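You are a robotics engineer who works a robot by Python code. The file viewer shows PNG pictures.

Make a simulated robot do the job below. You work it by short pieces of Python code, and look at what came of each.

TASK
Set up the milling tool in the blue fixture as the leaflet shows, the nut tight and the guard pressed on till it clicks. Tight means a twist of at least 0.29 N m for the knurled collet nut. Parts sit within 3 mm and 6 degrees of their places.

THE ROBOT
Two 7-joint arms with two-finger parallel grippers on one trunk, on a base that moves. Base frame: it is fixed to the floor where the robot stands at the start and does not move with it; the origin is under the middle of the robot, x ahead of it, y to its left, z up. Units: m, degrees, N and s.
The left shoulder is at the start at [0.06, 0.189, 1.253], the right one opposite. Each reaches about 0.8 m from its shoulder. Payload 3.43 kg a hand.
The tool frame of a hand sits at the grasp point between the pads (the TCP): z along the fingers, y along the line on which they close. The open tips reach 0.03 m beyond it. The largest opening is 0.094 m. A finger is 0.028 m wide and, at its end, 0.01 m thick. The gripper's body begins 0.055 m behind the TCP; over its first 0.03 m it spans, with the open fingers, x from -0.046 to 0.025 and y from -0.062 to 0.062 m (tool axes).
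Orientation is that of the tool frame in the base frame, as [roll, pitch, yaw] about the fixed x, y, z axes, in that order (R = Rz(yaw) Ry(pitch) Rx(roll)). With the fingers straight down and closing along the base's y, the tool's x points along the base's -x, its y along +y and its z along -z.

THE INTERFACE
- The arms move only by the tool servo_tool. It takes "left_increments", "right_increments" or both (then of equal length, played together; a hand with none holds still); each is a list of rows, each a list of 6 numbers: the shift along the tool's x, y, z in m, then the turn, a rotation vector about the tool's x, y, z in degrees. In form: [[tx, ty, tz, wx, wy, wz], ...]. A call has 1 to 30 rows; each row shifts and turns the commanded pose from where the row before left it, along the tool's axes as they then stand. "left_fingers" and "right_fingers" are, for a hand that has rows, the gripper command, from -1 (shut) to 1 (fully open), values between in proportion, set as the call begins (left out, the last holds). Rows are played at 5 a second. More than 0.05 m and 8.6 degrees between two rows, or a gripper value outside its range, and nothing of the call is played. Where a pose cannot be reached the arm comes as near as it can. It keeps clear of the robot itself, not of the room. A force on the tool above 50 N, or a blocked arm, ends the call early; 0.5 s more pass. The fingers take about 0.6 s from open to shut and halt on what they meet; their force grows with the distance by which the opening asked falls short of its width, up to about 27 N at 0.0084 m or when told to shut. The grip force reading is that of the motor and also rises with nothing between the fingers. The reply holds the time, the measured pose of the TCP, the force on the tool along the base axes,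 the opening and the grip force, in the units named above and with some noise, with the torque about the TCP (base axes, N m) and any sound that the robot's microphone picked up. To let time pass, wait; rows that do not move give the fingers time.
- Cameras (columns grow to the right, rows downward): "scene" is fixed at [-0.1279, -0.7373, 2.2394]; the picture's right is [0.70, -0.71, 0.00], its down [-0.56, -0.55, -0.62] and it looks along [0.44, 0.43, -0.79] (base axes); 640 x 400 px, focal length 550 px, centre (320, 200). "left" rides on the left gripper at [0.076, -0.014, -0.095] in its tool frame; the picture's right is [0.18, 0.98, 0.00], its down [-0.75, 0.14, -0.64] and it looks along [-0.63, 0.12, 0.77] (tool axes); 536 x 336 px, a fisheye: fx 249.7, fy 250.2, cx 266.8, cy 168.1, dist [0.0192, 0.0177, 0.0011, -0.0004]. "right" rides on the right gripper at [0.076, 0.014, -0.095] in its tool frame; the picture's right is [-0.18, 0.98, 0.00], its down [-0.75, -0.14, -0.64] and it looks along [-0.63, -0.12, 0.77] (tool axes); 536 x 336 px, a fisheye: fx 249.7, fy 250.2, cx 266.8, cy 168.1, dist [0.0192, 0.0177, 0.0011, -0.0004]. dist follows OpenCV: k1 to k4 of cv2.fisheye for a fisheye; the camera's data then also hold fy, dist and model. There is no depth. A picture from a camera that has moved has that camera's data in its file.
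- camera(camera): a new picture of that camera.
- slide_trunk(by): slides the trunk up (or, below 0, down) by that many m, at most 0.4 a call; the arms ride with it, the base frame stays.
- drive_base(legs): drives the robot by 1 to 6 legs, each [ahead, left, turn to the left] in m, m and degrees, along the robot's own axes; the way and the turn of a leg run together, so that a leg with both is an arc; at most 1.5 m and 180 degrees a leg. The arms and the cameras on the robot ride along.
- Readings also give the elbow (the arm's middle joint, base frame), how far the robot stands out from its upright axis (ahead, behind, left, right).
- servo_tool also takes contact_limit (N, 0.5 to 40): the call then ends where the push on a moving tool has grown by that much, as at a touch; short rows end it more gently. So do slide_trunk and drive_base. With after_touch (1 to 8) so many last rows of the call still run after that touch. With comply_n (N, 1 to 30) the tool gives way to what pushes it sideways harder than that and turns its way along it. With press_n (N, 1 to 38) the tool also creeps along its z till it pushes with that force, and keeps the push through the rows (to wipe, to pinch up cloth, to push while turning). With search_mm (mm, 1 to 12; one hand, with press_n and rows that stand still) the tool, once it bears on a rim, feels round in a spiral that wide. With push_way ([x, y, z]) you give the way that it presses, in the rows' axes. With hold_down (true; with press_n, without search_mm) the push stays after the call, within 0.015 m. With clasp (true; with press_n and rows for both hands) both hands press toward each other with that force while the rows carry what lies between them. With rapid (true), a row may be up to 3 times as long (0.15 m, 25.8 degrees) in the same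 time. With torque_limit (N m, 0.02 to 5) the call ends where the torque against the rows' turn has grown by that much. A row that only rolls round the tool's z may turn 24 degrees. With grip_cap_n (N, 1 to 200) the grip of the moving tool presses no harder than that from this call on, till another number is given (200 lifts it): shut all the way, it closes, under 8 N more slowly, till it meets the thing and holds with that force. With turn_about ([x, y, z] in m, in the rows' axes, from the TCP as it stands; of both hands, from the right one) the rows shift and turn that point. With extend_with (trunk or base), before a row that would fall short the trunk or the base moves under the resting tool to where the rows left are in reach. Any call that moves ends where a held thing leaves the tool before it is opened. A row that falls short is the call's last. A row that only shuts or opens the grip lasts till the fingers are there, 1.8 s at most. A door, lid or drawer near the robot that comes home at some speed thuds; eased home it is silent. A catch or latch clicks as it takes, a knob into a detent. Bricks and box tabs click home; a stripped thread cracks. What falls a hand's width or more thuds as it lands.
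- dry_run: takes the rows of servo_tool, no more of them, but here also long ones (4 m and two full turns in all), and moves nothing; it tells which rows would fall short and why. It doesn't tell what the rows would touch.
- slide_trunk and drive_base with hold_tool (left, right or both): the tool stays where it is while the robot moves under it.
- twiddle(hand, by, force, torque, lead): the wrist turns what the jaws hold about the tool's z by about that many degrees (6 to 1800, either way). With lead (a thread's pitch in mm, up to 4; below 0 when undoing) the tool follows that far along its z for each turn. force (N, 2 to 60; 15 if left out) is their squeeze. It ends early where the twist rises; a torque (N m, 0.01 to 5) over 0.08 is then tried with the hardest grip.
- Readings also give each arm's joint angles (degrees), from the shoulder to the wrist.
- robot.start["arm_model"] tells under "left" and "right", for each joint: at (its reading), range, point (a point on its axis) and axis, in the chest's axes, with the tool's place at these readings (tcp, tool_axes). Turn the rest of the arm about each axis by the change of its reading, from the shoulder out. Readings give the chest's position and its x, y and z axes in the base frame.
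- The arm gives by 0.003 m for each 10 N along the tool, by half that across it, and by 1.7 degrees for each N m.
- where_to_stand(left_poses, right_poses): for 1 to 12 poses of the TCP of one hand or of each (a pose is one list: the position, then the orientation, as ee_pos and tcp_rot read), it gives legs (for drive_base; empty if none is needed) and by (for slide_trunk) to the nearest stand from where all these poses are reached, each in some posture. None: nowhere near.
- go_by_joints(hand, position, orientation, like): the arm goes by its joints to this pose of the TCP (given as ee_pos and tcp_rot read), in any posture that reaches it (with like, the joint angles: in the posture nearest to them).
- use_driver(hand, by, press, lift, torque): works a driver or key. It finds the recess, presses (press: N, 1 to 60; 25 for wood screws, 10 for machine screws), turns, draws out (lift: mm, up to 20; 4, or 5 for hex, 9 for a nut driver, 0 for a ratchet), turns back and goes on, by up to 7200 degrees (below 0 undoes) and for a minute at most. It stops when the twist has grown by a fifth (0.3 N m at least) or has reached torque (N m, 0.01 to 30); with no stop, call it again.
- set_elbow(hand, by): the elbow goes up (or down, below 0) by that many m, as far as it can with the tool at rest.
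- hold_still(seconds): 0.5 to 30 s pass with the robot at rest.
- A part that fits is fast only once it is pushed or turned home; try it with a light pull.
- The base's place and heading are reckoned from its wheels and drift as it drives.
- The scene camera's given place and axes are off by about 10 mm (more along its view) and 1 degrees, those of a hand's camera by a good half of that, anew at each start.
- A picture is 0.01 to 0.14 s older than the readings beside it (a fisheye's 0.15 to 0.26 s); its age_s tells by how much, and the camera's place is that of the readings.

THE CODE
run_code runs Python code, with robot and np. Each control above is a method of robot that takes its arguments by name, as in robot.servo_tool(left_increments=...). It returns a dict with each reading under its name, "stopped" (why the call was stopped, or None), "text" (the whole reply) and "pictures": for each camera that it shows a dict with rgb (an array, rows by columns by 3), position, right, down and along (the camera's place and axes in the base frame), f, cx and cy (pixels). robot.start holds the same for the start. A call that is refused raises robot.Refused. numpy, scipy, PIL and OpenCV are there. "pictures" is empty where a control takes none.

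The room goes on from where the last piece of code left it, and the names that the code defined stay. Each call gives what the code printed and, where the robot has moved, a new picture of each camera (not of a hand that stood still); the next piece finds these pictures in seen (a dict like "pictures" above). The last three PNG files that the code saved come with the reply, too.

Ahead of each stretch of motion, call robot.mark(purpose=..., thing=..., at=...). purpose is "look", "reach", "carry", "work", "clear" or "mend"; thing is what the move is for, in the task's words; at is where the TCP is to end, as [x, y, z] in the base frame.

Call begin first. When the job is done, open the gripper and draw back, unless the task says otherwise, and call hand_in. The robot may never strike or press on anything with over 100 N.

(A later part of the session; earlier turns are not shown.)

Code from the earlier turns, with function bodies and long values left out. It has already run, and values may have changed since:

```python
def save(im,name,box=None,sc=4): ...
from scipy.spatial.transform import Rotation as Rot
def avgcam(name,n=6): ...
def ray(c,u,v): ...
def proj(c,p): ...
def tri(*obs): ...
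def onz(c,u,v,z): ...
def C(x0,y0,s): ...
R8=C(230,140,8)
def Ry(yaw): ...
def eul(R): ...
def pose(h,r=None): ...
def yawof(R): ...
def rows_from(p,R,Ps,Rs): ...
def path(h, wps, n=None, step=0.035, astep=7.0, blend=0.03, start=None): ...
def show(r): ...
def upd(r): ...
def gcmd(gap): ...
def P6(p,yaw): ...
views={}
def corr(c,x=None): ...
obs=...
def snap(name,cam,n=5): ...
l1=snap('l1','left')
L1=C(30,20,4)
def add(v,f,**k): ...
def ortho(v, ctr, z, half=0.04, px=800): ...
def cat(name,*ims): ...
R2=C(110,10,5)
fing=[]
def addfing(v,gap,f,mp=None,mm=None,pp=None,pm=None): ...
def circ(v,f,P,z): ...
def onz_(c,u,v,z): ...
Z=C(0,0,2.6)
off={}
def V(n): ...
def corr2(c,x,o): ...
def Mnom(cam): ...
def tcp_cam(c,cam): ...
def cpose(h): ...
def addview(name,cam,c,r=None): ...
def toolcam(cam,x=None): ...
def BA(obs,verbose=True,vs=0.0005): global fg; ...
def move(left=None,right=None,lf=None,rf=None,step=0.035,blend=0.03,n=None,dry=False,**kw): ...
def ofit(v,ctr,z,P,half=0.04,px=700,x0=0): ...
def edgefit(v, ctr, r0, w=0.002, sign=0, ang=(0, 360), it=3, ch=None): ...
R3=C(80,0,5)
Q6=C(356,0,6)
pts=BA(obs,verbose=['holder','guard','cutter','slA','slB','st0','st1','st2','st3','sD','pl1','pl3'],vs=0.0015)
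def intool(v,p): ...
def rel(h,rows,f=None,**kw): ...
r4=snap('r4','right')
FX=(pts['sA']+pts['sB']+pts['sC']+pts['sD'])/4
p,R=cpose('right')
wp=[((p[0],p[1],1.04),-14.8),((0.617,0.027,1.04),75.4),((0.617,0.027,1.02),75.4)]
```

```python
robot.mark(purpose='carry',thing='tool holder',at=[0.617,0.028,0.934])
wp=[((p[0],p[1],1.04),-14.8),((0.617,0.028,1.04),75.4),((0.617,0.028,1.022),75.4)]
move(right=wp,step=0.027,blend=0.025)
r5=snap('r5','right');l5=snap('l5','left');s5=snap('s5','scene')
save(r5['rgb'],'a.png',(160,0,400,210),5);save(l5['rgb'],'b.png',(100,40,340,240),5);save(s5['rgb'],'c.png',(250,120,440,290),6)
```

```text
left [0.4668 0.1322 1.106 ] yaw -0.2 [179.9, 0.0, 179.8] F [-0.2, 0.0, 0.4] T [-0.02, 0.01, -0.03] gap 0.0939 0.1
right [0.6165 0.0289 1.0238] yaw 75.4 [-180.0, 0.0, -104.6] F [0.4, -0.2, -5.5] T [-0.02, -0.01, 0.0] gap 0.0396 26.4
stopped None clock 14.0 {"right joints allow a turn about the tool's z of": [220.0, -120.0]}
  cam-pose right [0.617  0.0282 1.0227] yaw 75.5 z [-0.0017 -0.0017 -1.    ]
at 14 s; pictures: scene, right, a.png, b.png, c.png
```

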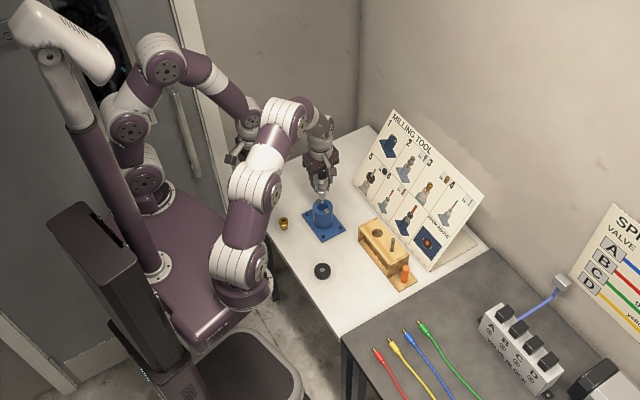

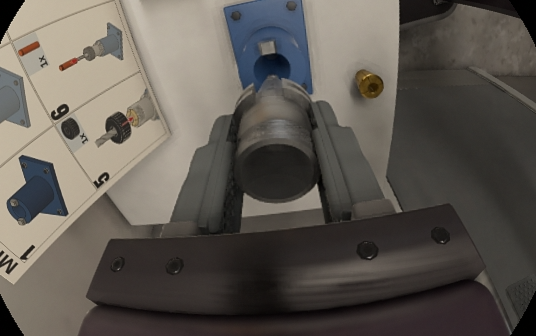

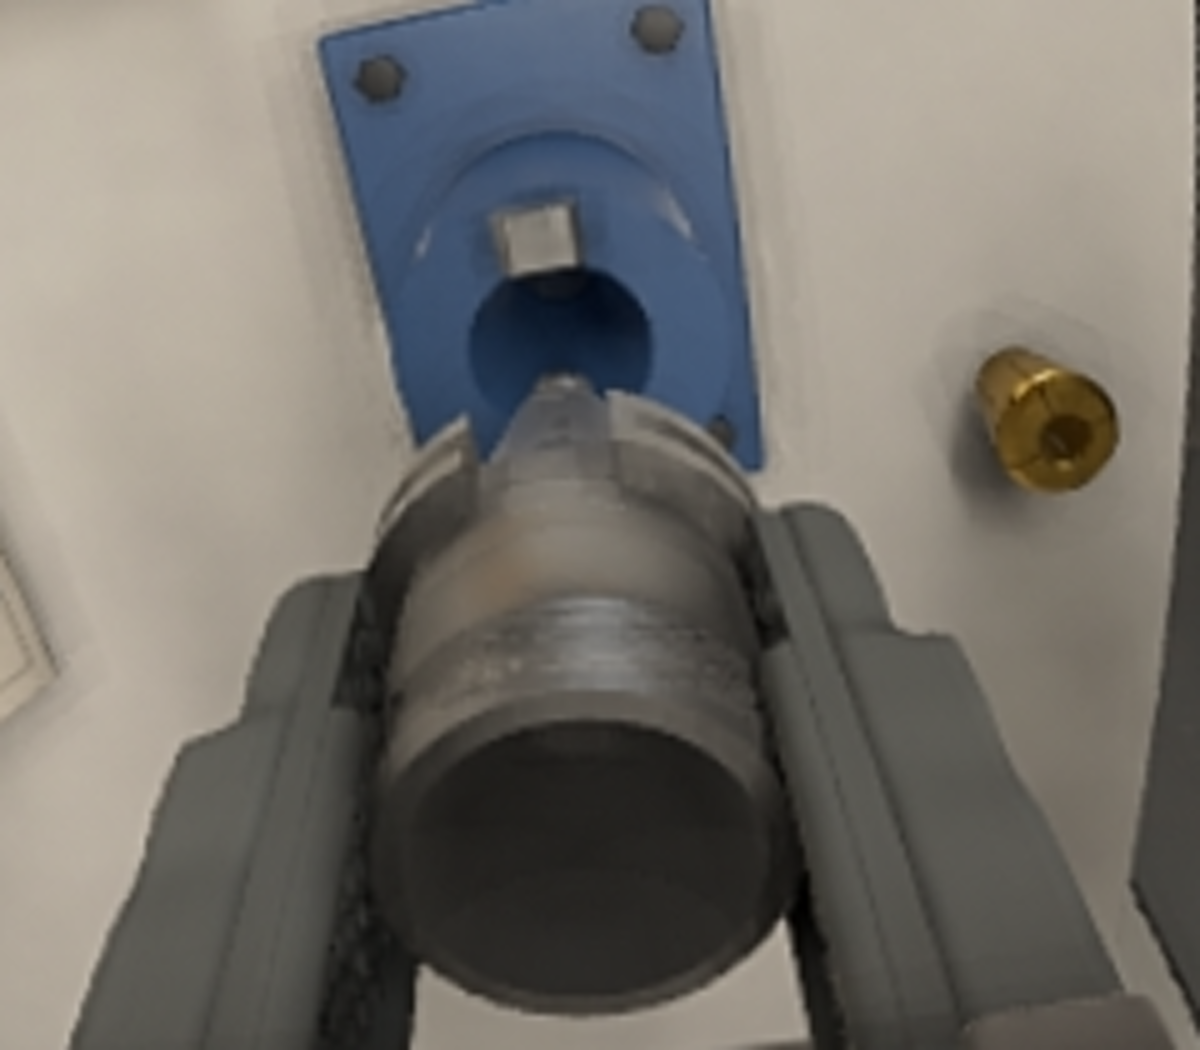

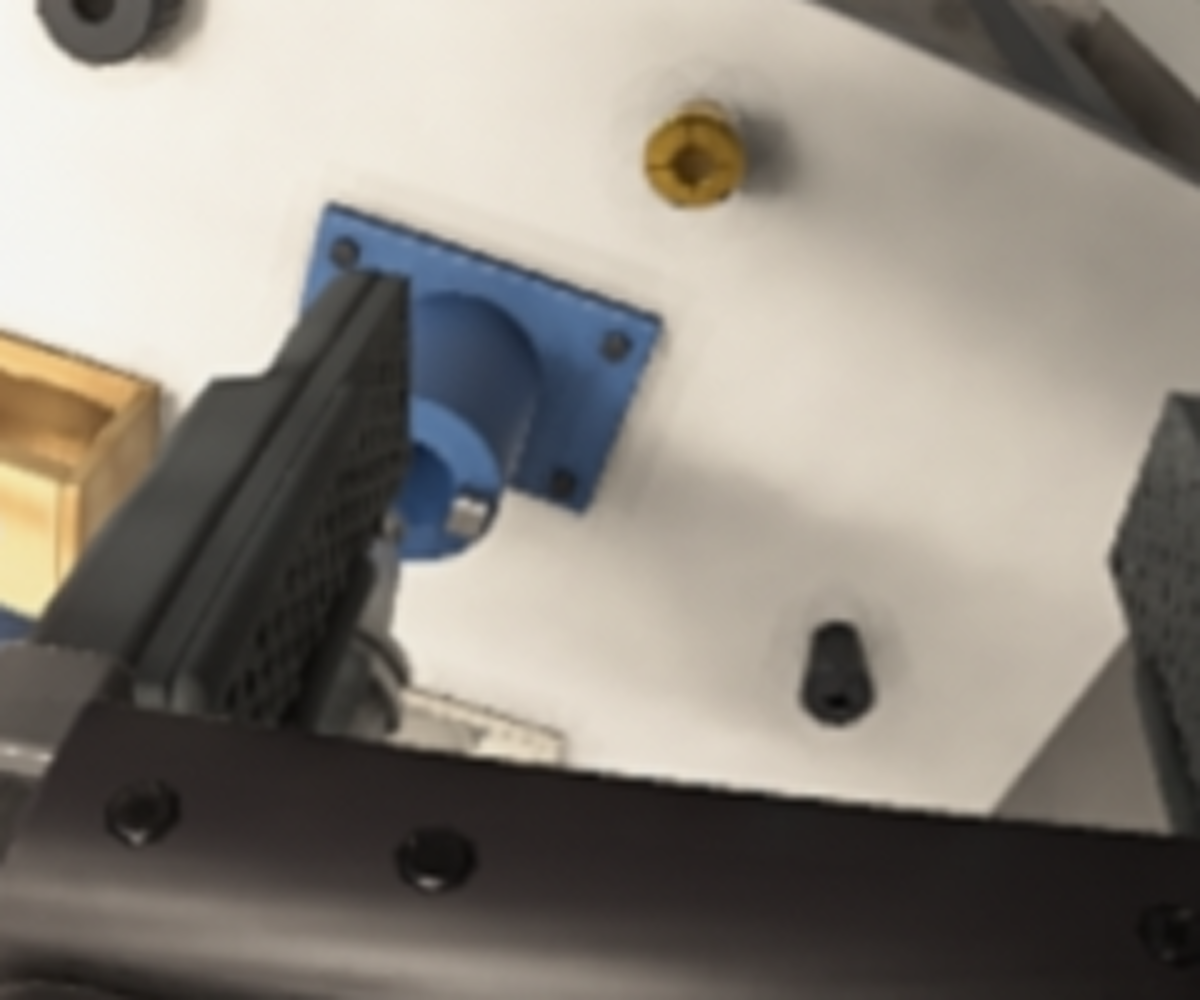

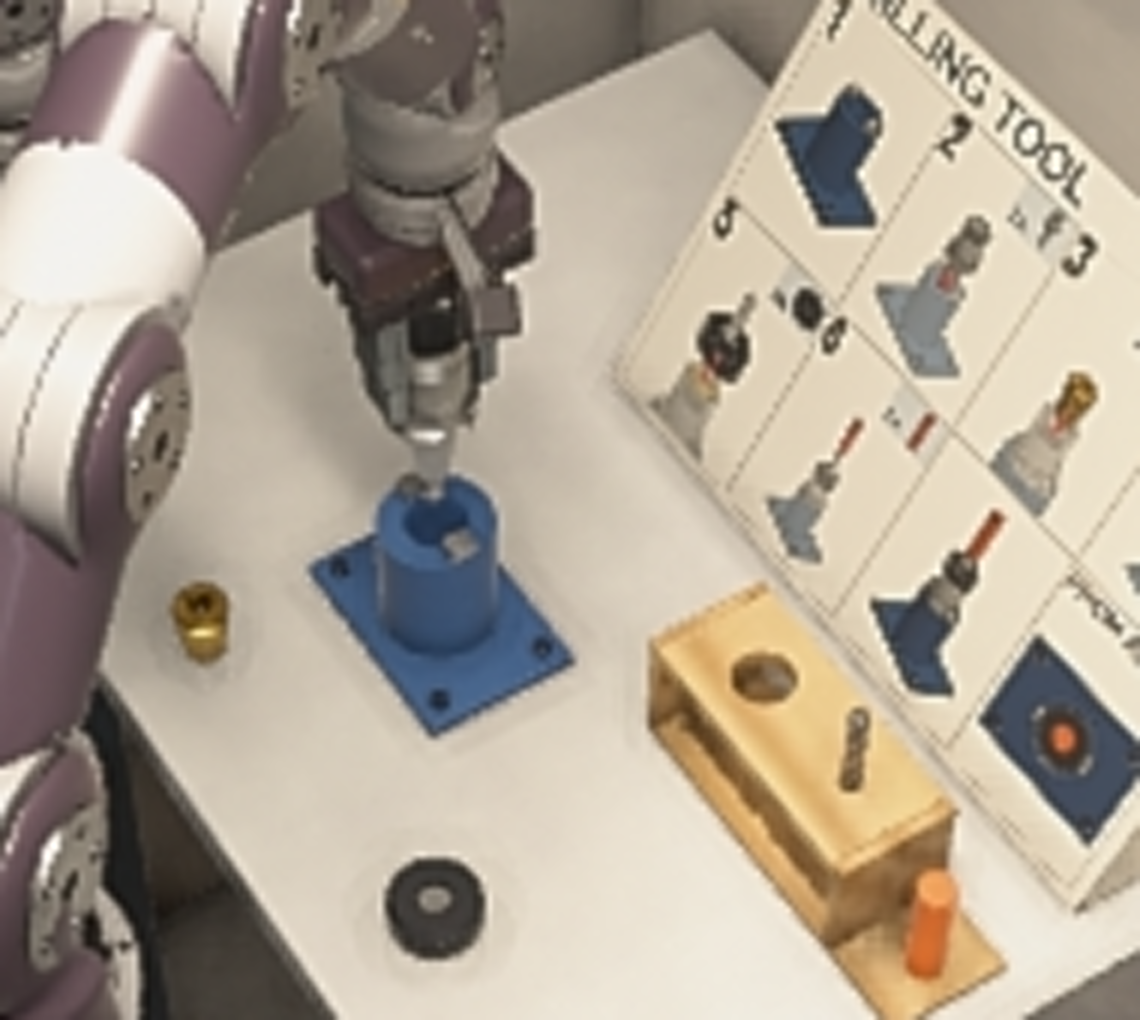

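```python
R5=C(160,0,5)
add('r5',R5,sD=(380,77),sA=(656,28),sB=(719,433),collet=(1065,437),keyR=(542,243),pl1=(320,41),pl0=(763,470))
addfing('r5',0.0396,R5,(363,571),None,(757,511),None);fing=fing[:-2]
pts=BA(obs,verbose=['sA','sB','sC','sD','keyR','keyL','collet','holder','nut'],vs=0.0015)
FX=(pts['sA']+pts['sB']+pts['sC']+pts['sD'])/4;print(FX)
for z in(0.878,0.882,0.886):
    c,rr,e=circ('r5',R5,[(470,350),(651,350),(490,295),(625,283),(478,390),(642,388)],z);print(c.round(4),rr,intool('r5',c).round(4))
    c,rr,e=circ('r5',R5,[(555,131),(470,165),(640,163),(415,255),(697,240),(398,340),(733,350)],z);print(' outer',c.round(4),rr,intool('r5',c).round(4))
print('key',[intool('r5',onz_(V('r5'),*R5(*q),pts['keyL'][2])).round(4) for q in[(503,216),(573,208),(511,277),(581,266)]])
TC=toolcam('right')
print('slot',[onz_(TC,*R5(*q),0.051).round(4) for q in[(467,416),(606,390)]],[onz_(TC,*R5(*q),0.035).round(4) for q in[(477,503),(619,482)]])
views['tmp']=dict(views['r5'])
def toolfit(v,ctr,r0,**k):
    P,R=views[v]['tcp'];o=off.get(v,np.zeros(6));c,r_,e=edgefit(v,P+o[:3]+R@np.array(ctr),r0,**k);return intool(v,c).round(4),round(r_,4),round(e,5)
views.pop('tmp')
print(toolfit('r5',[0,0,-0.0055],0.0157,sign=1),toolfit('r4',[0,0,-0.0055],0.0157,sign=1))
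```

```text
scene [-0.6  1.4  3.9] [ 0.75 -0.91  1.15] +- [8.  7.9 6.9]
left [ 4.6  4.7 -9.6] [-0.51  0.74  0.82] +- [0.6 0.9 1.7]
right [-4.8  0.9  9. ] [ 0.33  0.37 -0.74] +- [0.5 0.8 1.6]
finger [0.0135 0.0301 0.0006] res [ 0.3  0.   0.6  2.2 -0.3 -0.  -0.2 -0.5  0.  -0.3 -0.4 -0.5 -0.  -0.1
  0.1  0.3 -0.1  0.2 -0.1 -1.1  1.   0.3 -0.6  0.3]
{'l0': [-0.6, 0.7, -0.1], 'l1': [1.2, -0.1, -0.2], 'r0': [-2.0, 0.3, -0.1], 'r1': [0.7, 0.6, 0.3], 'r2': [-0.3, 0.1, -1.3], 'r3': [-0.5, -1.3, 0.8], 'r5': [0.3, -0.0, 1.0]}
collet [0.5163 0.1071 0.8355] [1.2 1.1 2.5] [('s0', 0.1), ('r0', 0.3), ('l0', 0.2), ('r1', 0.1), ('l1', 0.3), ('r5', 0.3)]
nut [ 0.4805 -0.1023  0.8177] [1.2 1.  2.4] [('s0', 0.8), ('r0', 0.2), ('l0', 0.3), ('l1', 0.2), ('r1', 0.4)]
holder [ 0.6621 -0.1572  0.9314] [1.3 0.9 2.3] [('s0', 0.4), ('r0', 0.2), ('r1', 0.1), ('l1', 0.5), ('r2', 0.1), ('r3', 0.1)]
sA [ 0.573  -0.0146  0.8079] [1.2 1.  2.5] [('r1', 0.5), ('l1', 0.2), ('l0', 0.2), ('s1', 0.3), ('r5', 0.3)]
sB [0.5972 0.0861 0.8094] [1.3 1.1 2.7] [('r1', 0.2), ('l1', 0.5), ('l0', 0.1), ('s1', 0.5), ('r5', 0.5)]
keyL [0.6216 0.0506 0.891 ] [1.6 1.1 2.6] [('r1', 0.4), ('l1', 0.2), ('s2', 0.3)]
sC [0.6625 0.0703 0.8067] [5.  1.4 6.5] [('l1', 0.0), ('l0', 0.0)]
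sD [ 0.6357 -0.0302  0.8089] [1.2 1.  2.6] [('l0', 0.2), ('s1', 0.3), ('r2', 0.1), ('r3', 0.4), ('r5', 0.5)]
keyR [0.6115 0.007  0.8863] [1.2 1.2 2.9] [('s2', 0.5), ('r1', 0.3), ('r5', 0.1)]
[0.61712743 0.02789234 0.80822634]
[0.6176 0.0295 0.878 ] 0.01758864609360745 [-0.0017 -0.0002  0.1457]
 outer [0.6137 0.0218 0.878 ] 0.03159168514129816 [0.0067 0.0017 0.1457]
[0.6172 0.0283 0.882 ] 0.01728901731247363 [-0.0004 -0.      0.1417]
 outer [0.6133 0.0208 0.882 ] 0.031053509657976843 [0.0078 0.0018 0.1417]
[0.6168 0.0272 0.886 ] 0.01698938853135436 [8.000e-04 1.000e-04 1.377e-01]
 outer [0.6129 0.0198 0.886 ] 0.030515334174662588 [0.0089 0.002  0.1377]
key [array([ 0.0286, -0.0055,  0.1328]), array([0.028 , 0.0067, 0.1328]), array([ 0.0174, -0.0061,  0.1328]), array([0.0173, 0.0064, 0.1328])]
slot [array([ 0.0213, -0.0089,  0.051 ]), array([0.0218, 0.0076, 0.051 ])] [array([ 0.0169, -0.0078,  0.035 ]), array([0.0168, 0.0076, 0.035 ])]
(array([-0.0016, -0.    , -0.0055]), np.float64(0.0162), 0.00012) (array([-0.0016, -0.    , -0.0055]), np.float64(0.0161), 0.0001)
at 14 s; pictures: none, as the robot has not moved
```

```python
rel('right',[[0.0004,0,0.008,0,0,.5],[0,0,0.018,0,0,.5],[0,0,0.022],[0,0,0.016],[0,0,0.008]])
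r=rel('right',[[0,0,0.004]]*7,contact_limit=9)
r6=snap('r6','right');l6=snap('l6','left');s6=snap('s6','scene')
save(r6['rgb'],'a.png',(160,0,400,210),5);save(l6['rgb'],'b.png',(100,40,340,240),5);save(s6['rgb'],'c.png',(270,140,390,260),8)
```

```text
left [0.4669 0.1322 1.106 ] yaw -0.2 [179.9, 0.0, 179.8] F [0.1, 0.5, -0.9] T [-0.01, -0.05, -0.01] gap 0.0939 0.1
right [0.6151 0.0279 0.952 ] yaw 74.5 [179.9, -0.1, -105.5] F [-1.4, -0.1, -5.5] T [0.02, 0.01, 0.0] gap 0.0396 27.3
stopped None clock 15.5 {"right joints allow a turn about the tool's z of": [220.0, -120.0]}
  cam-pose right [0.6145 0.0281 0.9507] yaw 74.6 z [-0.0031 -0.0023 -1.    ]
left [0.4671 0.1323 1.1059] yaw -0.2 [179.9, 0.0, 179.8] F [0.2, 0.3, 0.2] T [-0.02, -0.01, -0.03] gap 0.0939 0.1
right [0.6153 0.0273 0.9346] yaw 74.5 [179.9, -0.1, -105.5] F [0.6, 0.1, -5.0] T [-0.01, -0.01, 0.01] gap 0.0396 26.8
stopped stopped in row 7 (right hand): the force on the tool changed by as much as was asked; the commanded pose now lies on the row's line, as far along as the tool got clock 17.4 {"right joints allow a turn about the tool's z of": [220.0, -120.0], 'stopped in row 7 (right hand)': "the force on the tool changed by as much as was asked; the commanded pose now lies on the row's line, as far along as the tool got"}
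  cam-pose right [0.6173 0.0281 0.933 ] yaw 74.7 z [-2.1e-03 -2.0e-04 -1.0e+00]
at 17 s; pictures: scene, right, a.png, b.png, c.png
```

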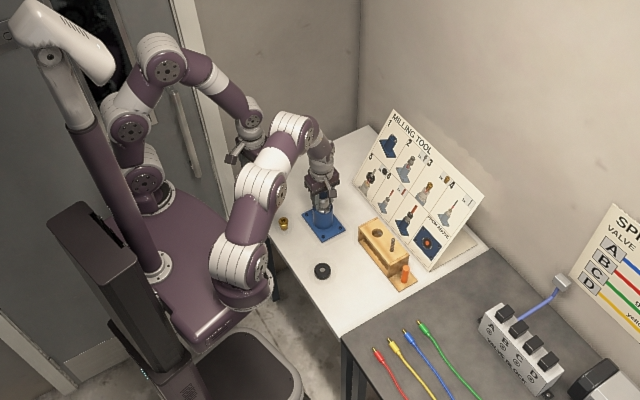

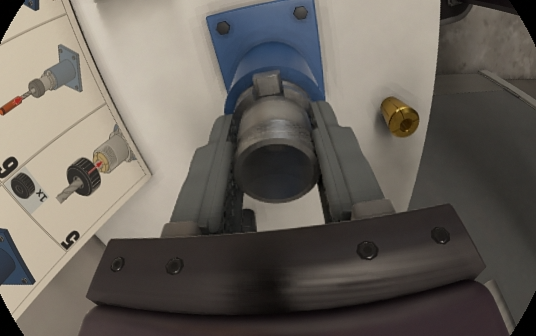

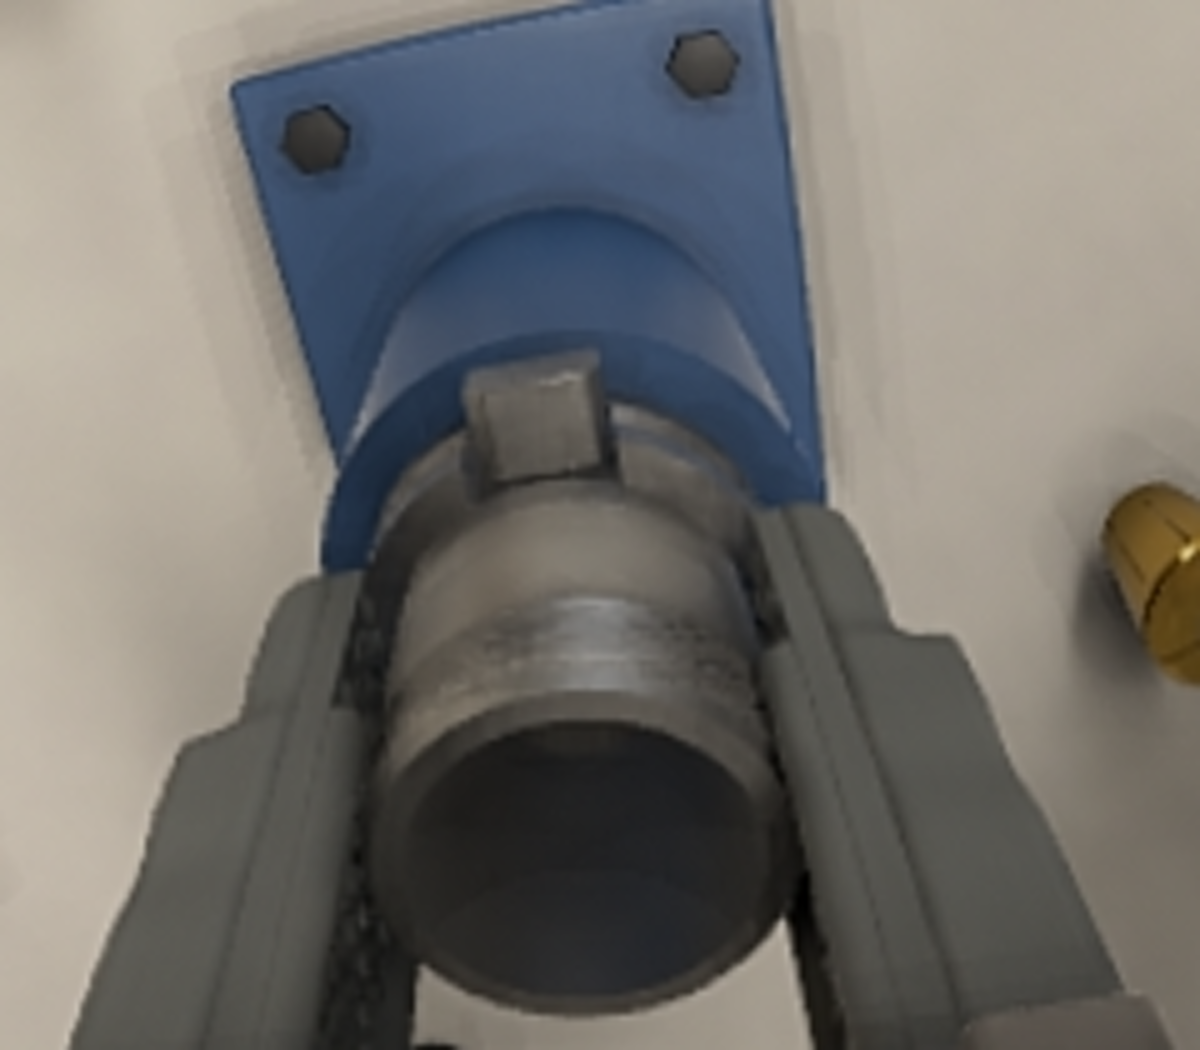

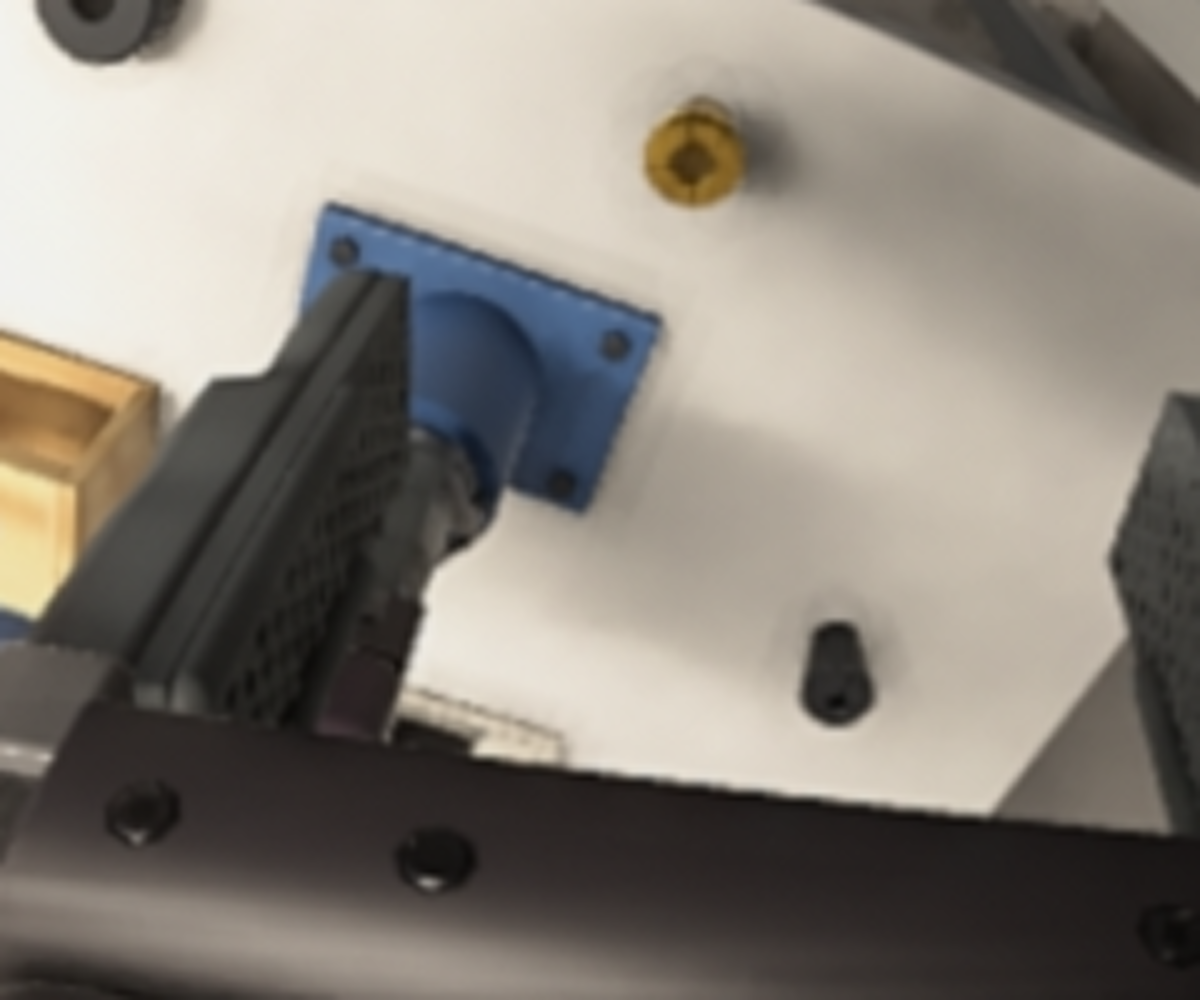

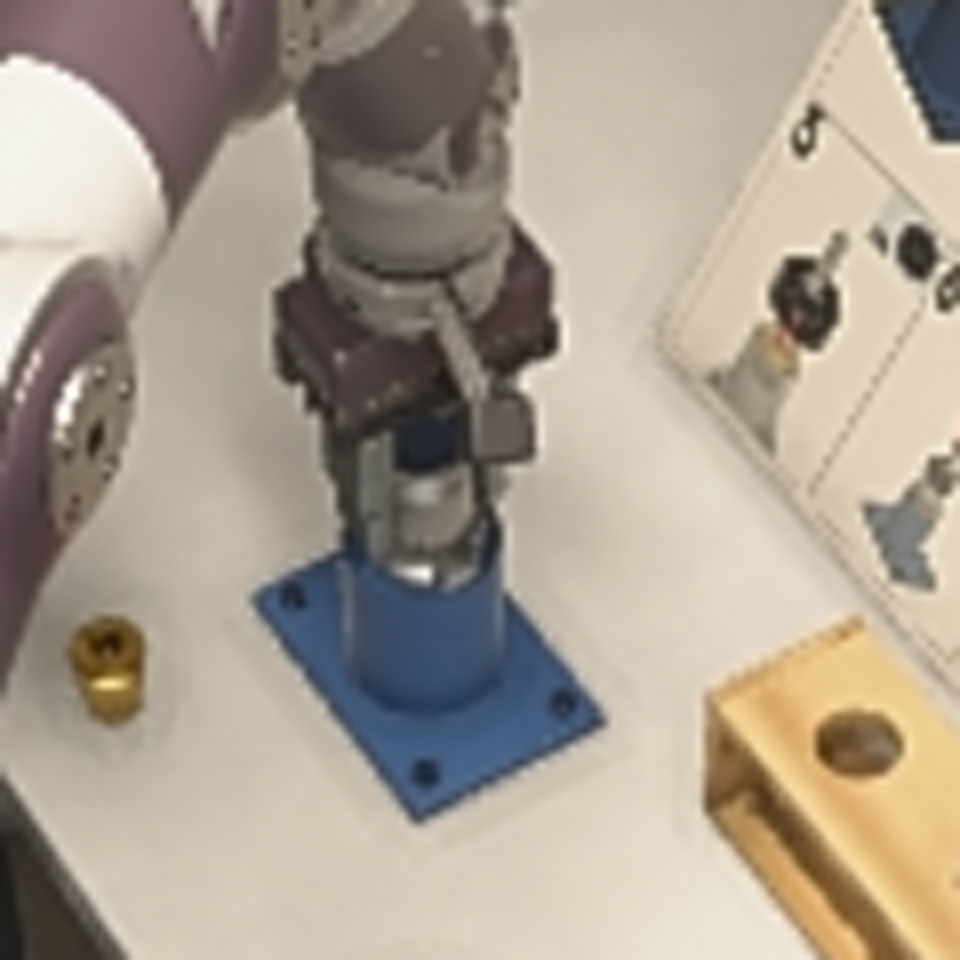

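```python
robot.mark(purpose='work',thing='tool holder',at=[0.617,0.028,0.932])
r=rel('right',[[0]]*4,press_n=10);print(r['text'])
print(tri((V('r0'),*R8(462,243)),(V('l1'),*L1(190,383))),tri((V('r0'),*R8(716,265)),(V('l1'),*L1(307,427))))
save(l1['rgb'],'a.png',(30,80,140,180),10);save(r6['rgb'],'b.png',(0,20,170,260),5)
r7=snap('r7','right');save(r7['rgb'],'c.png',(160,0,440,210),5)
```

```text
left [0.4665 0.1323 1.1059] yaw -0.2 [179.9, 0.0, 179.8] F [0.3, 0.3, -0.5] T [0.04, 0.0, -0.01] gap 0.0939 0.1
right [0.6152 0.0274 0.9346] yaw 74.5 [179.9, -0.1, -105.5] F [-4.2, -0.5, 10.4] T [0.04, -0.13, 0.01] gap 0.0396 27.2
stopped None clock 18.7 {'left_mean force': [0.14, -0.04, 0.09], 'right_mean force': [-0.82, -0.42, 3.79], "right joints allow a turn about the tool's z of": [220.0, -120.0]}
  cam-pose right [0.6172 0.0283 0.933 ] yaw 74.7 z [-0.0021  0.     -1.    ]
clock: 18.7
left_ee_pos: [0.4665, 0.1323, 1.1059]
left_tcp_rot: [179.9, 0.0, 179.8]
left_contact_force: [0.3, 0.3, -0.5]
left_mean force: [0.14, -0.04, 0.09]
left_ft_torque: [0.04, 0.0, -0.01]
left_finger_gap: 0.0939
left_finger_force: 0.1
left_joint angles: [-19.0, 5.7, 25.7, 118.8, 0.0, 29.9, 19.0]
left_elbow: [0.3089, 0.1865, 1.5275]
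right_ee_pos: [0.6152, 0.0274, 0.9346]
right_tcp_rot: [179.9, -0.1, -105.5]
right_contact_force: [-4.2, -0.5, 10.4]
right_mean force: [-0.82, -0.42, 3.79]
right_ft_torque: [0.04, -0.13, 0.01]
right_finger_gap: 0.0396
right_finger_force: 27.2
right_joint angles: [-22.8, 55.9, 17.4, 75.8, 0.0, 31.0, -52.1]
right_elbow: [0.4617, -0.0374, 1.3556]
right joints allow a turn about the tool's z of: [220.0, -120.0]
trunk travel left (down, up): [-0.825, 0.165]
robot x, y, heading: [0.1307, 0.0352, 0.1]
stands out: [0.54, 0.262, 0.273, 0.274]
chest position: [0.1302, 0.0409, 1.2524]
chest axes: [[1.0, -0.0039, -0.0011], [0.0039, 1.0, -0.0004], [0.0011, 0.0004, 1.0]]
(array([ 0.6431, -0.2289,  0.8104]), [0.0005, 0.0005]) (array([ 0.6637, -0.1574,  0.8106]), [0.0005, 0.0005])
at 19 s; pictures: scene, a.png, b.png, c.png
```

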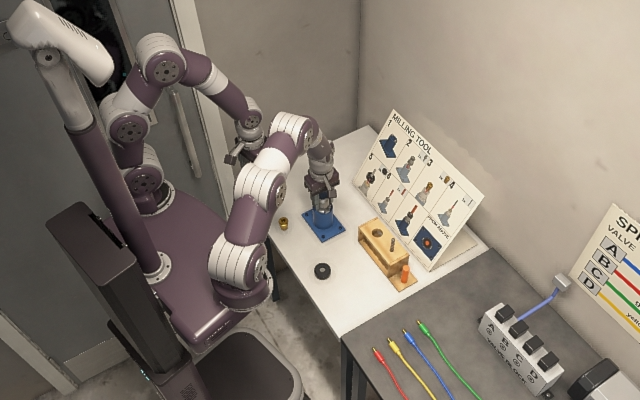

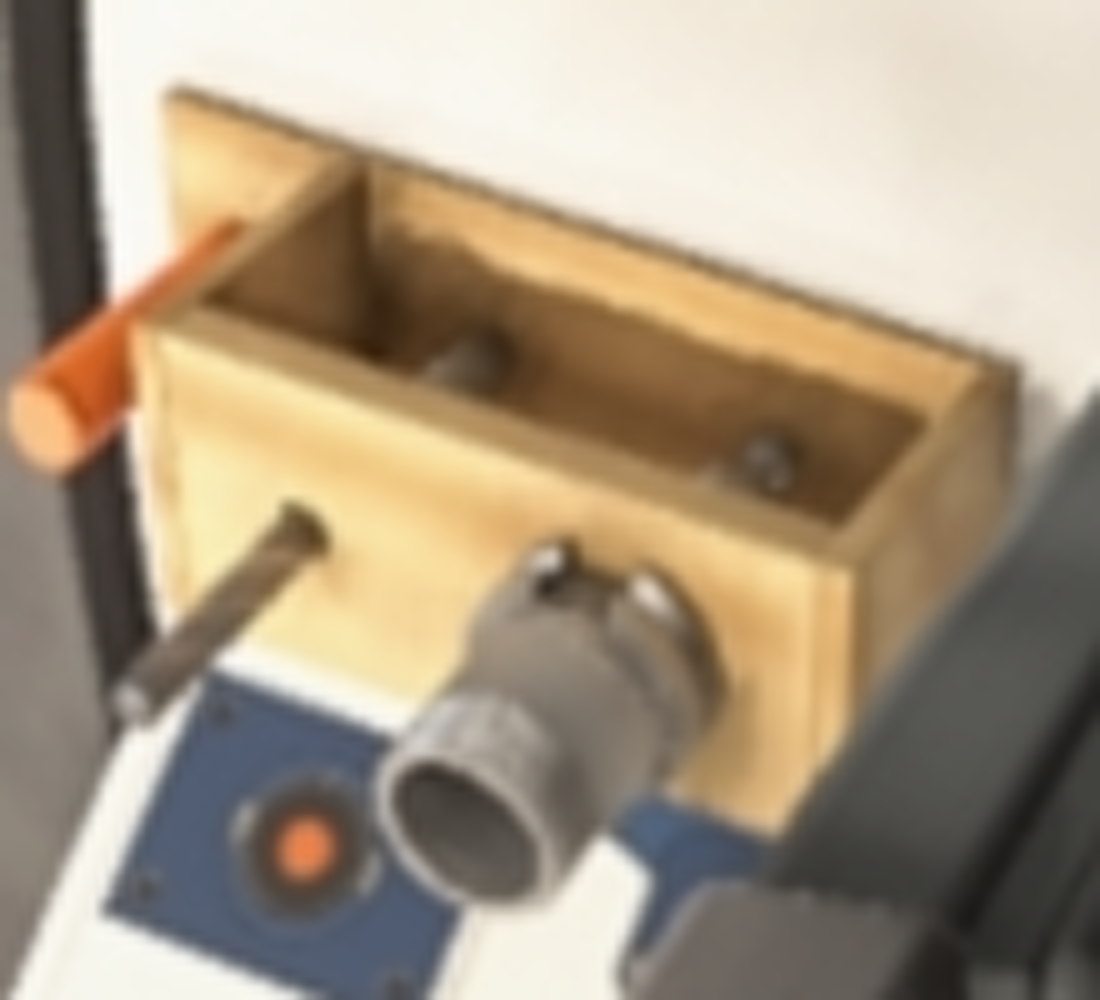

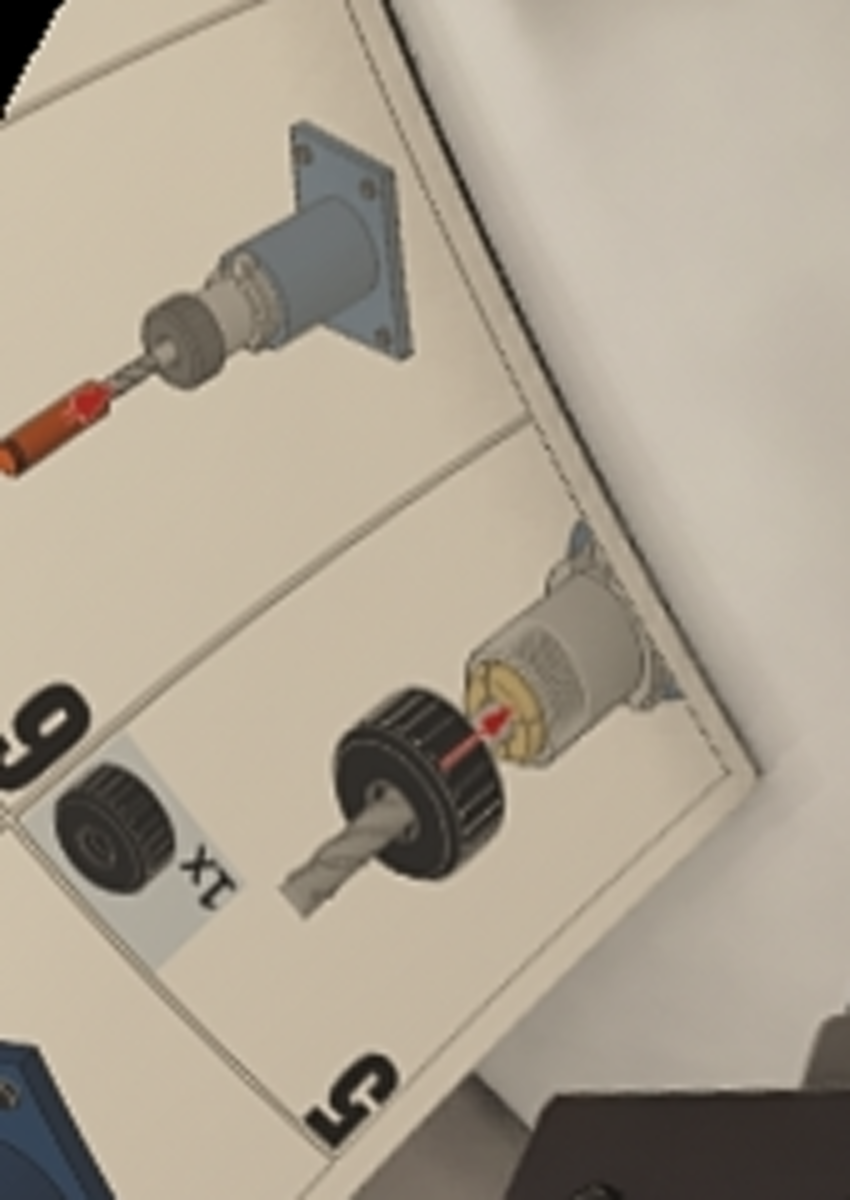

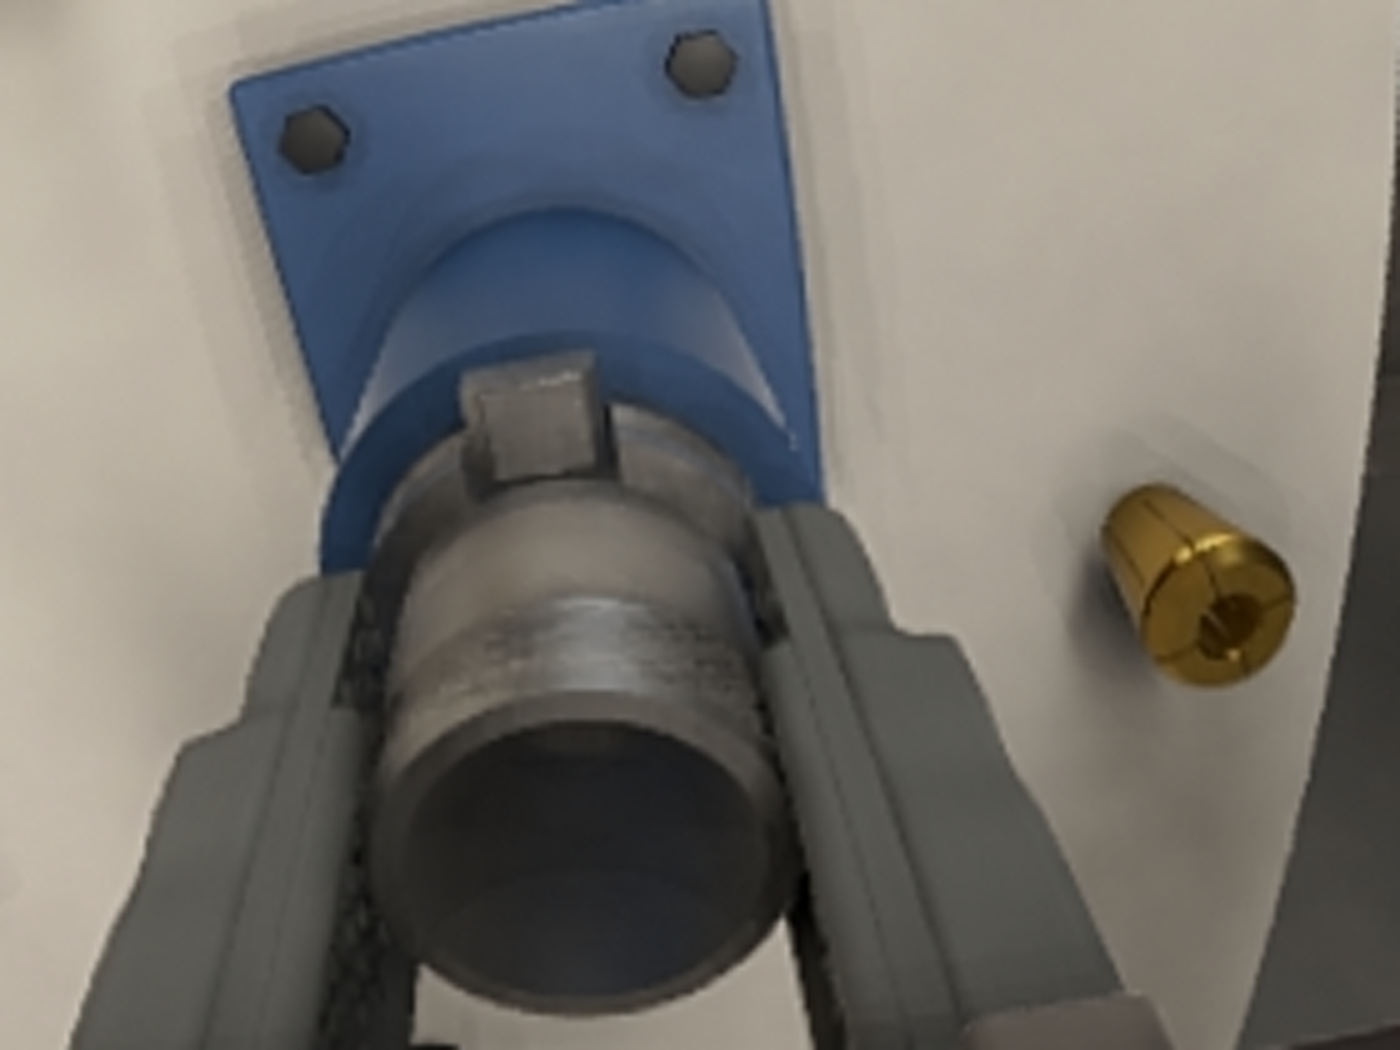

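```python
add('r7',R5,sD=(313,139),sA=(700,64),collet=(1227,627),pl1=(232,88))
def move(left=None,right=None,lf=None,rf=None,step=0.035,blend=0.03,n=None,dry=False,pre=0,post=0,**kw):
    W={h:w for h,w in(('left',left),('right',right)) if w is not None}
    st={}
    for h in W:
        a,b=cpose(h),pose(h);st[h]=((a[0]+b[0])/2,Rot.from_matrix([a[1],b[1]]).mean().as_matrix())
    n=n or max(len(path(h,w,step=step,blend=blend,start=st[h])) for h,w in W.items())
    a={h+'_increments':[[0.]*6]*pre+path(h,w,n=n,step=step,blend=blend,start=st[h])+[[0.]*6]*post for h,w in W.items()}
    if dry: print(n,robot.dry_run(**a)['text']);return
    if lf is not None:a['left_fingers']=lf
    if rf is not None:a['right_fingers']=rf
    r=upd(robot.servo_tool(**a,**kw))
    for h in W:
        p,R=cpose(h);print('  cam-pose',h,p.round(4),'yaw %.1f'%yawof(R),'z',R[:,2].round(4))
    return r
WR=[((0.6165,0.028,1.0),74.6),((0.6447,-0.2292,1.0),60),((0.6447,-0.2292,0.98),60)]
WL=[((0.475,0.13,1.04),-5),((0.5163,0.1071,0.93),-20),((0.5163,0.1071,0.895),-20)]
move(left=WL,right=WR,dry=True)
```

```text
12 every row is in reach
at 19 s; pictures: scene
```

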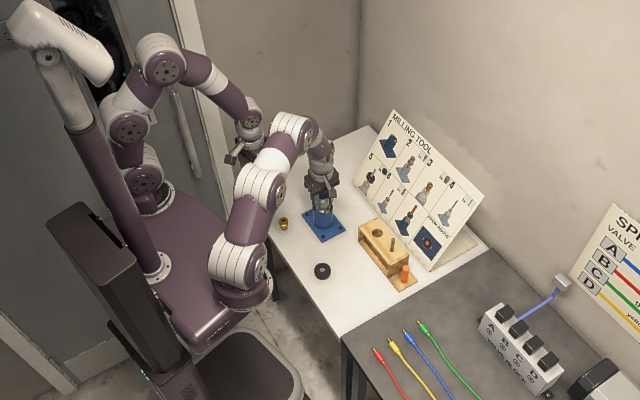

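```python
robot.mark(purpose='clear',thing='tool holder',at=[0.6165,0.028,0.99])
rel('right',[[0],[0,0,-0.010],[0,0,-0.022],[0,0,-0.022]],f=gcmd(0.056))
r8=snap('r8','right')
robot.mark(purpose='reach',thing='brass collet',at=[0.5163,0.1071,0.895])
WR=[((0.622,-0.02,1.0),74.6),((0.6447,-0.2292,1.0),74.6),((0.6447,-0.2292,0.98),74.6)]
WL=[((0.475,0.13,1.05),-4),((0.5163,0.1071,0.93),-15),((0.5163,0.1071,0.895),-15)]
move(left=WL,right=WR,lf=gcmd(0.052),rf=gcmd(0.04))
r9=snap('r9','right');l9=snap('l9','left');s9=snap('s9','scene')
save(r8['rgb'],'a.png',(160,0,440,210),5);save(l9['rgb'],'b.png',(100,20,380,240),5);save(r9['rgb'],'c.png',(140,0,420,230),5)
```

```text
left [0.4665 0.1322 1.1061] yaw -0.2 [179.9, 0.0, 179.8] F [-0.3, 0.0, 0.1] T [-0.02, -0.02, -0.02] gap 0.0939 0.1
right [0.6123 0.0281 0.9858] yaw 74.5 [179.9, -0.1, -105.5] F [0.5, -0.1, -0.1] T [0.01, 0.01, 0.02] gap 0.0558 0.1
stopped None clock 21.0 {"right joints allow a turn about the tool's z of": [220.0, -120.0]}
  cam-pose right [0.6138 0.0266 0.9845] yaw 74.7 z [-0.0017 -0.0023 -1.    ]
left [0.5193 0.1038 0.895 ] yaw -14.9 [-179.9, 0.0, 165.1] F [-0.7, 0.6, -0.1] T [0.01, 0.0, 0.0] gap 0.0521 0.1
right [ 0.6482 -0.2285  0.9782] yaw 74.5 [179.9, -0.1, -105.5] F [0.1, 0.6, 0.0] T [0.01, -0.02, 0.0] gap 0.0397 0.1
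stopped None clock 24.1 {"left joints allow a turn about the tool's z of": [180.0, -160.0], "right joints allow a turn about the tool's z of": [250.0, -80.0]}
  cam-pose left [0.5172 0.1057 0.896 ] yaw -14.9 z [-6.e-04  6.e-04 -1.e+00]
  cam-pose right [ 0.6476 -0.2292  0.9779] yaw 74.6 z [-3.7e-03 -9.0e-04 -1.0e+00]
at 24 s; pictures: scene, right, left, a.png, b.png, c.png
```

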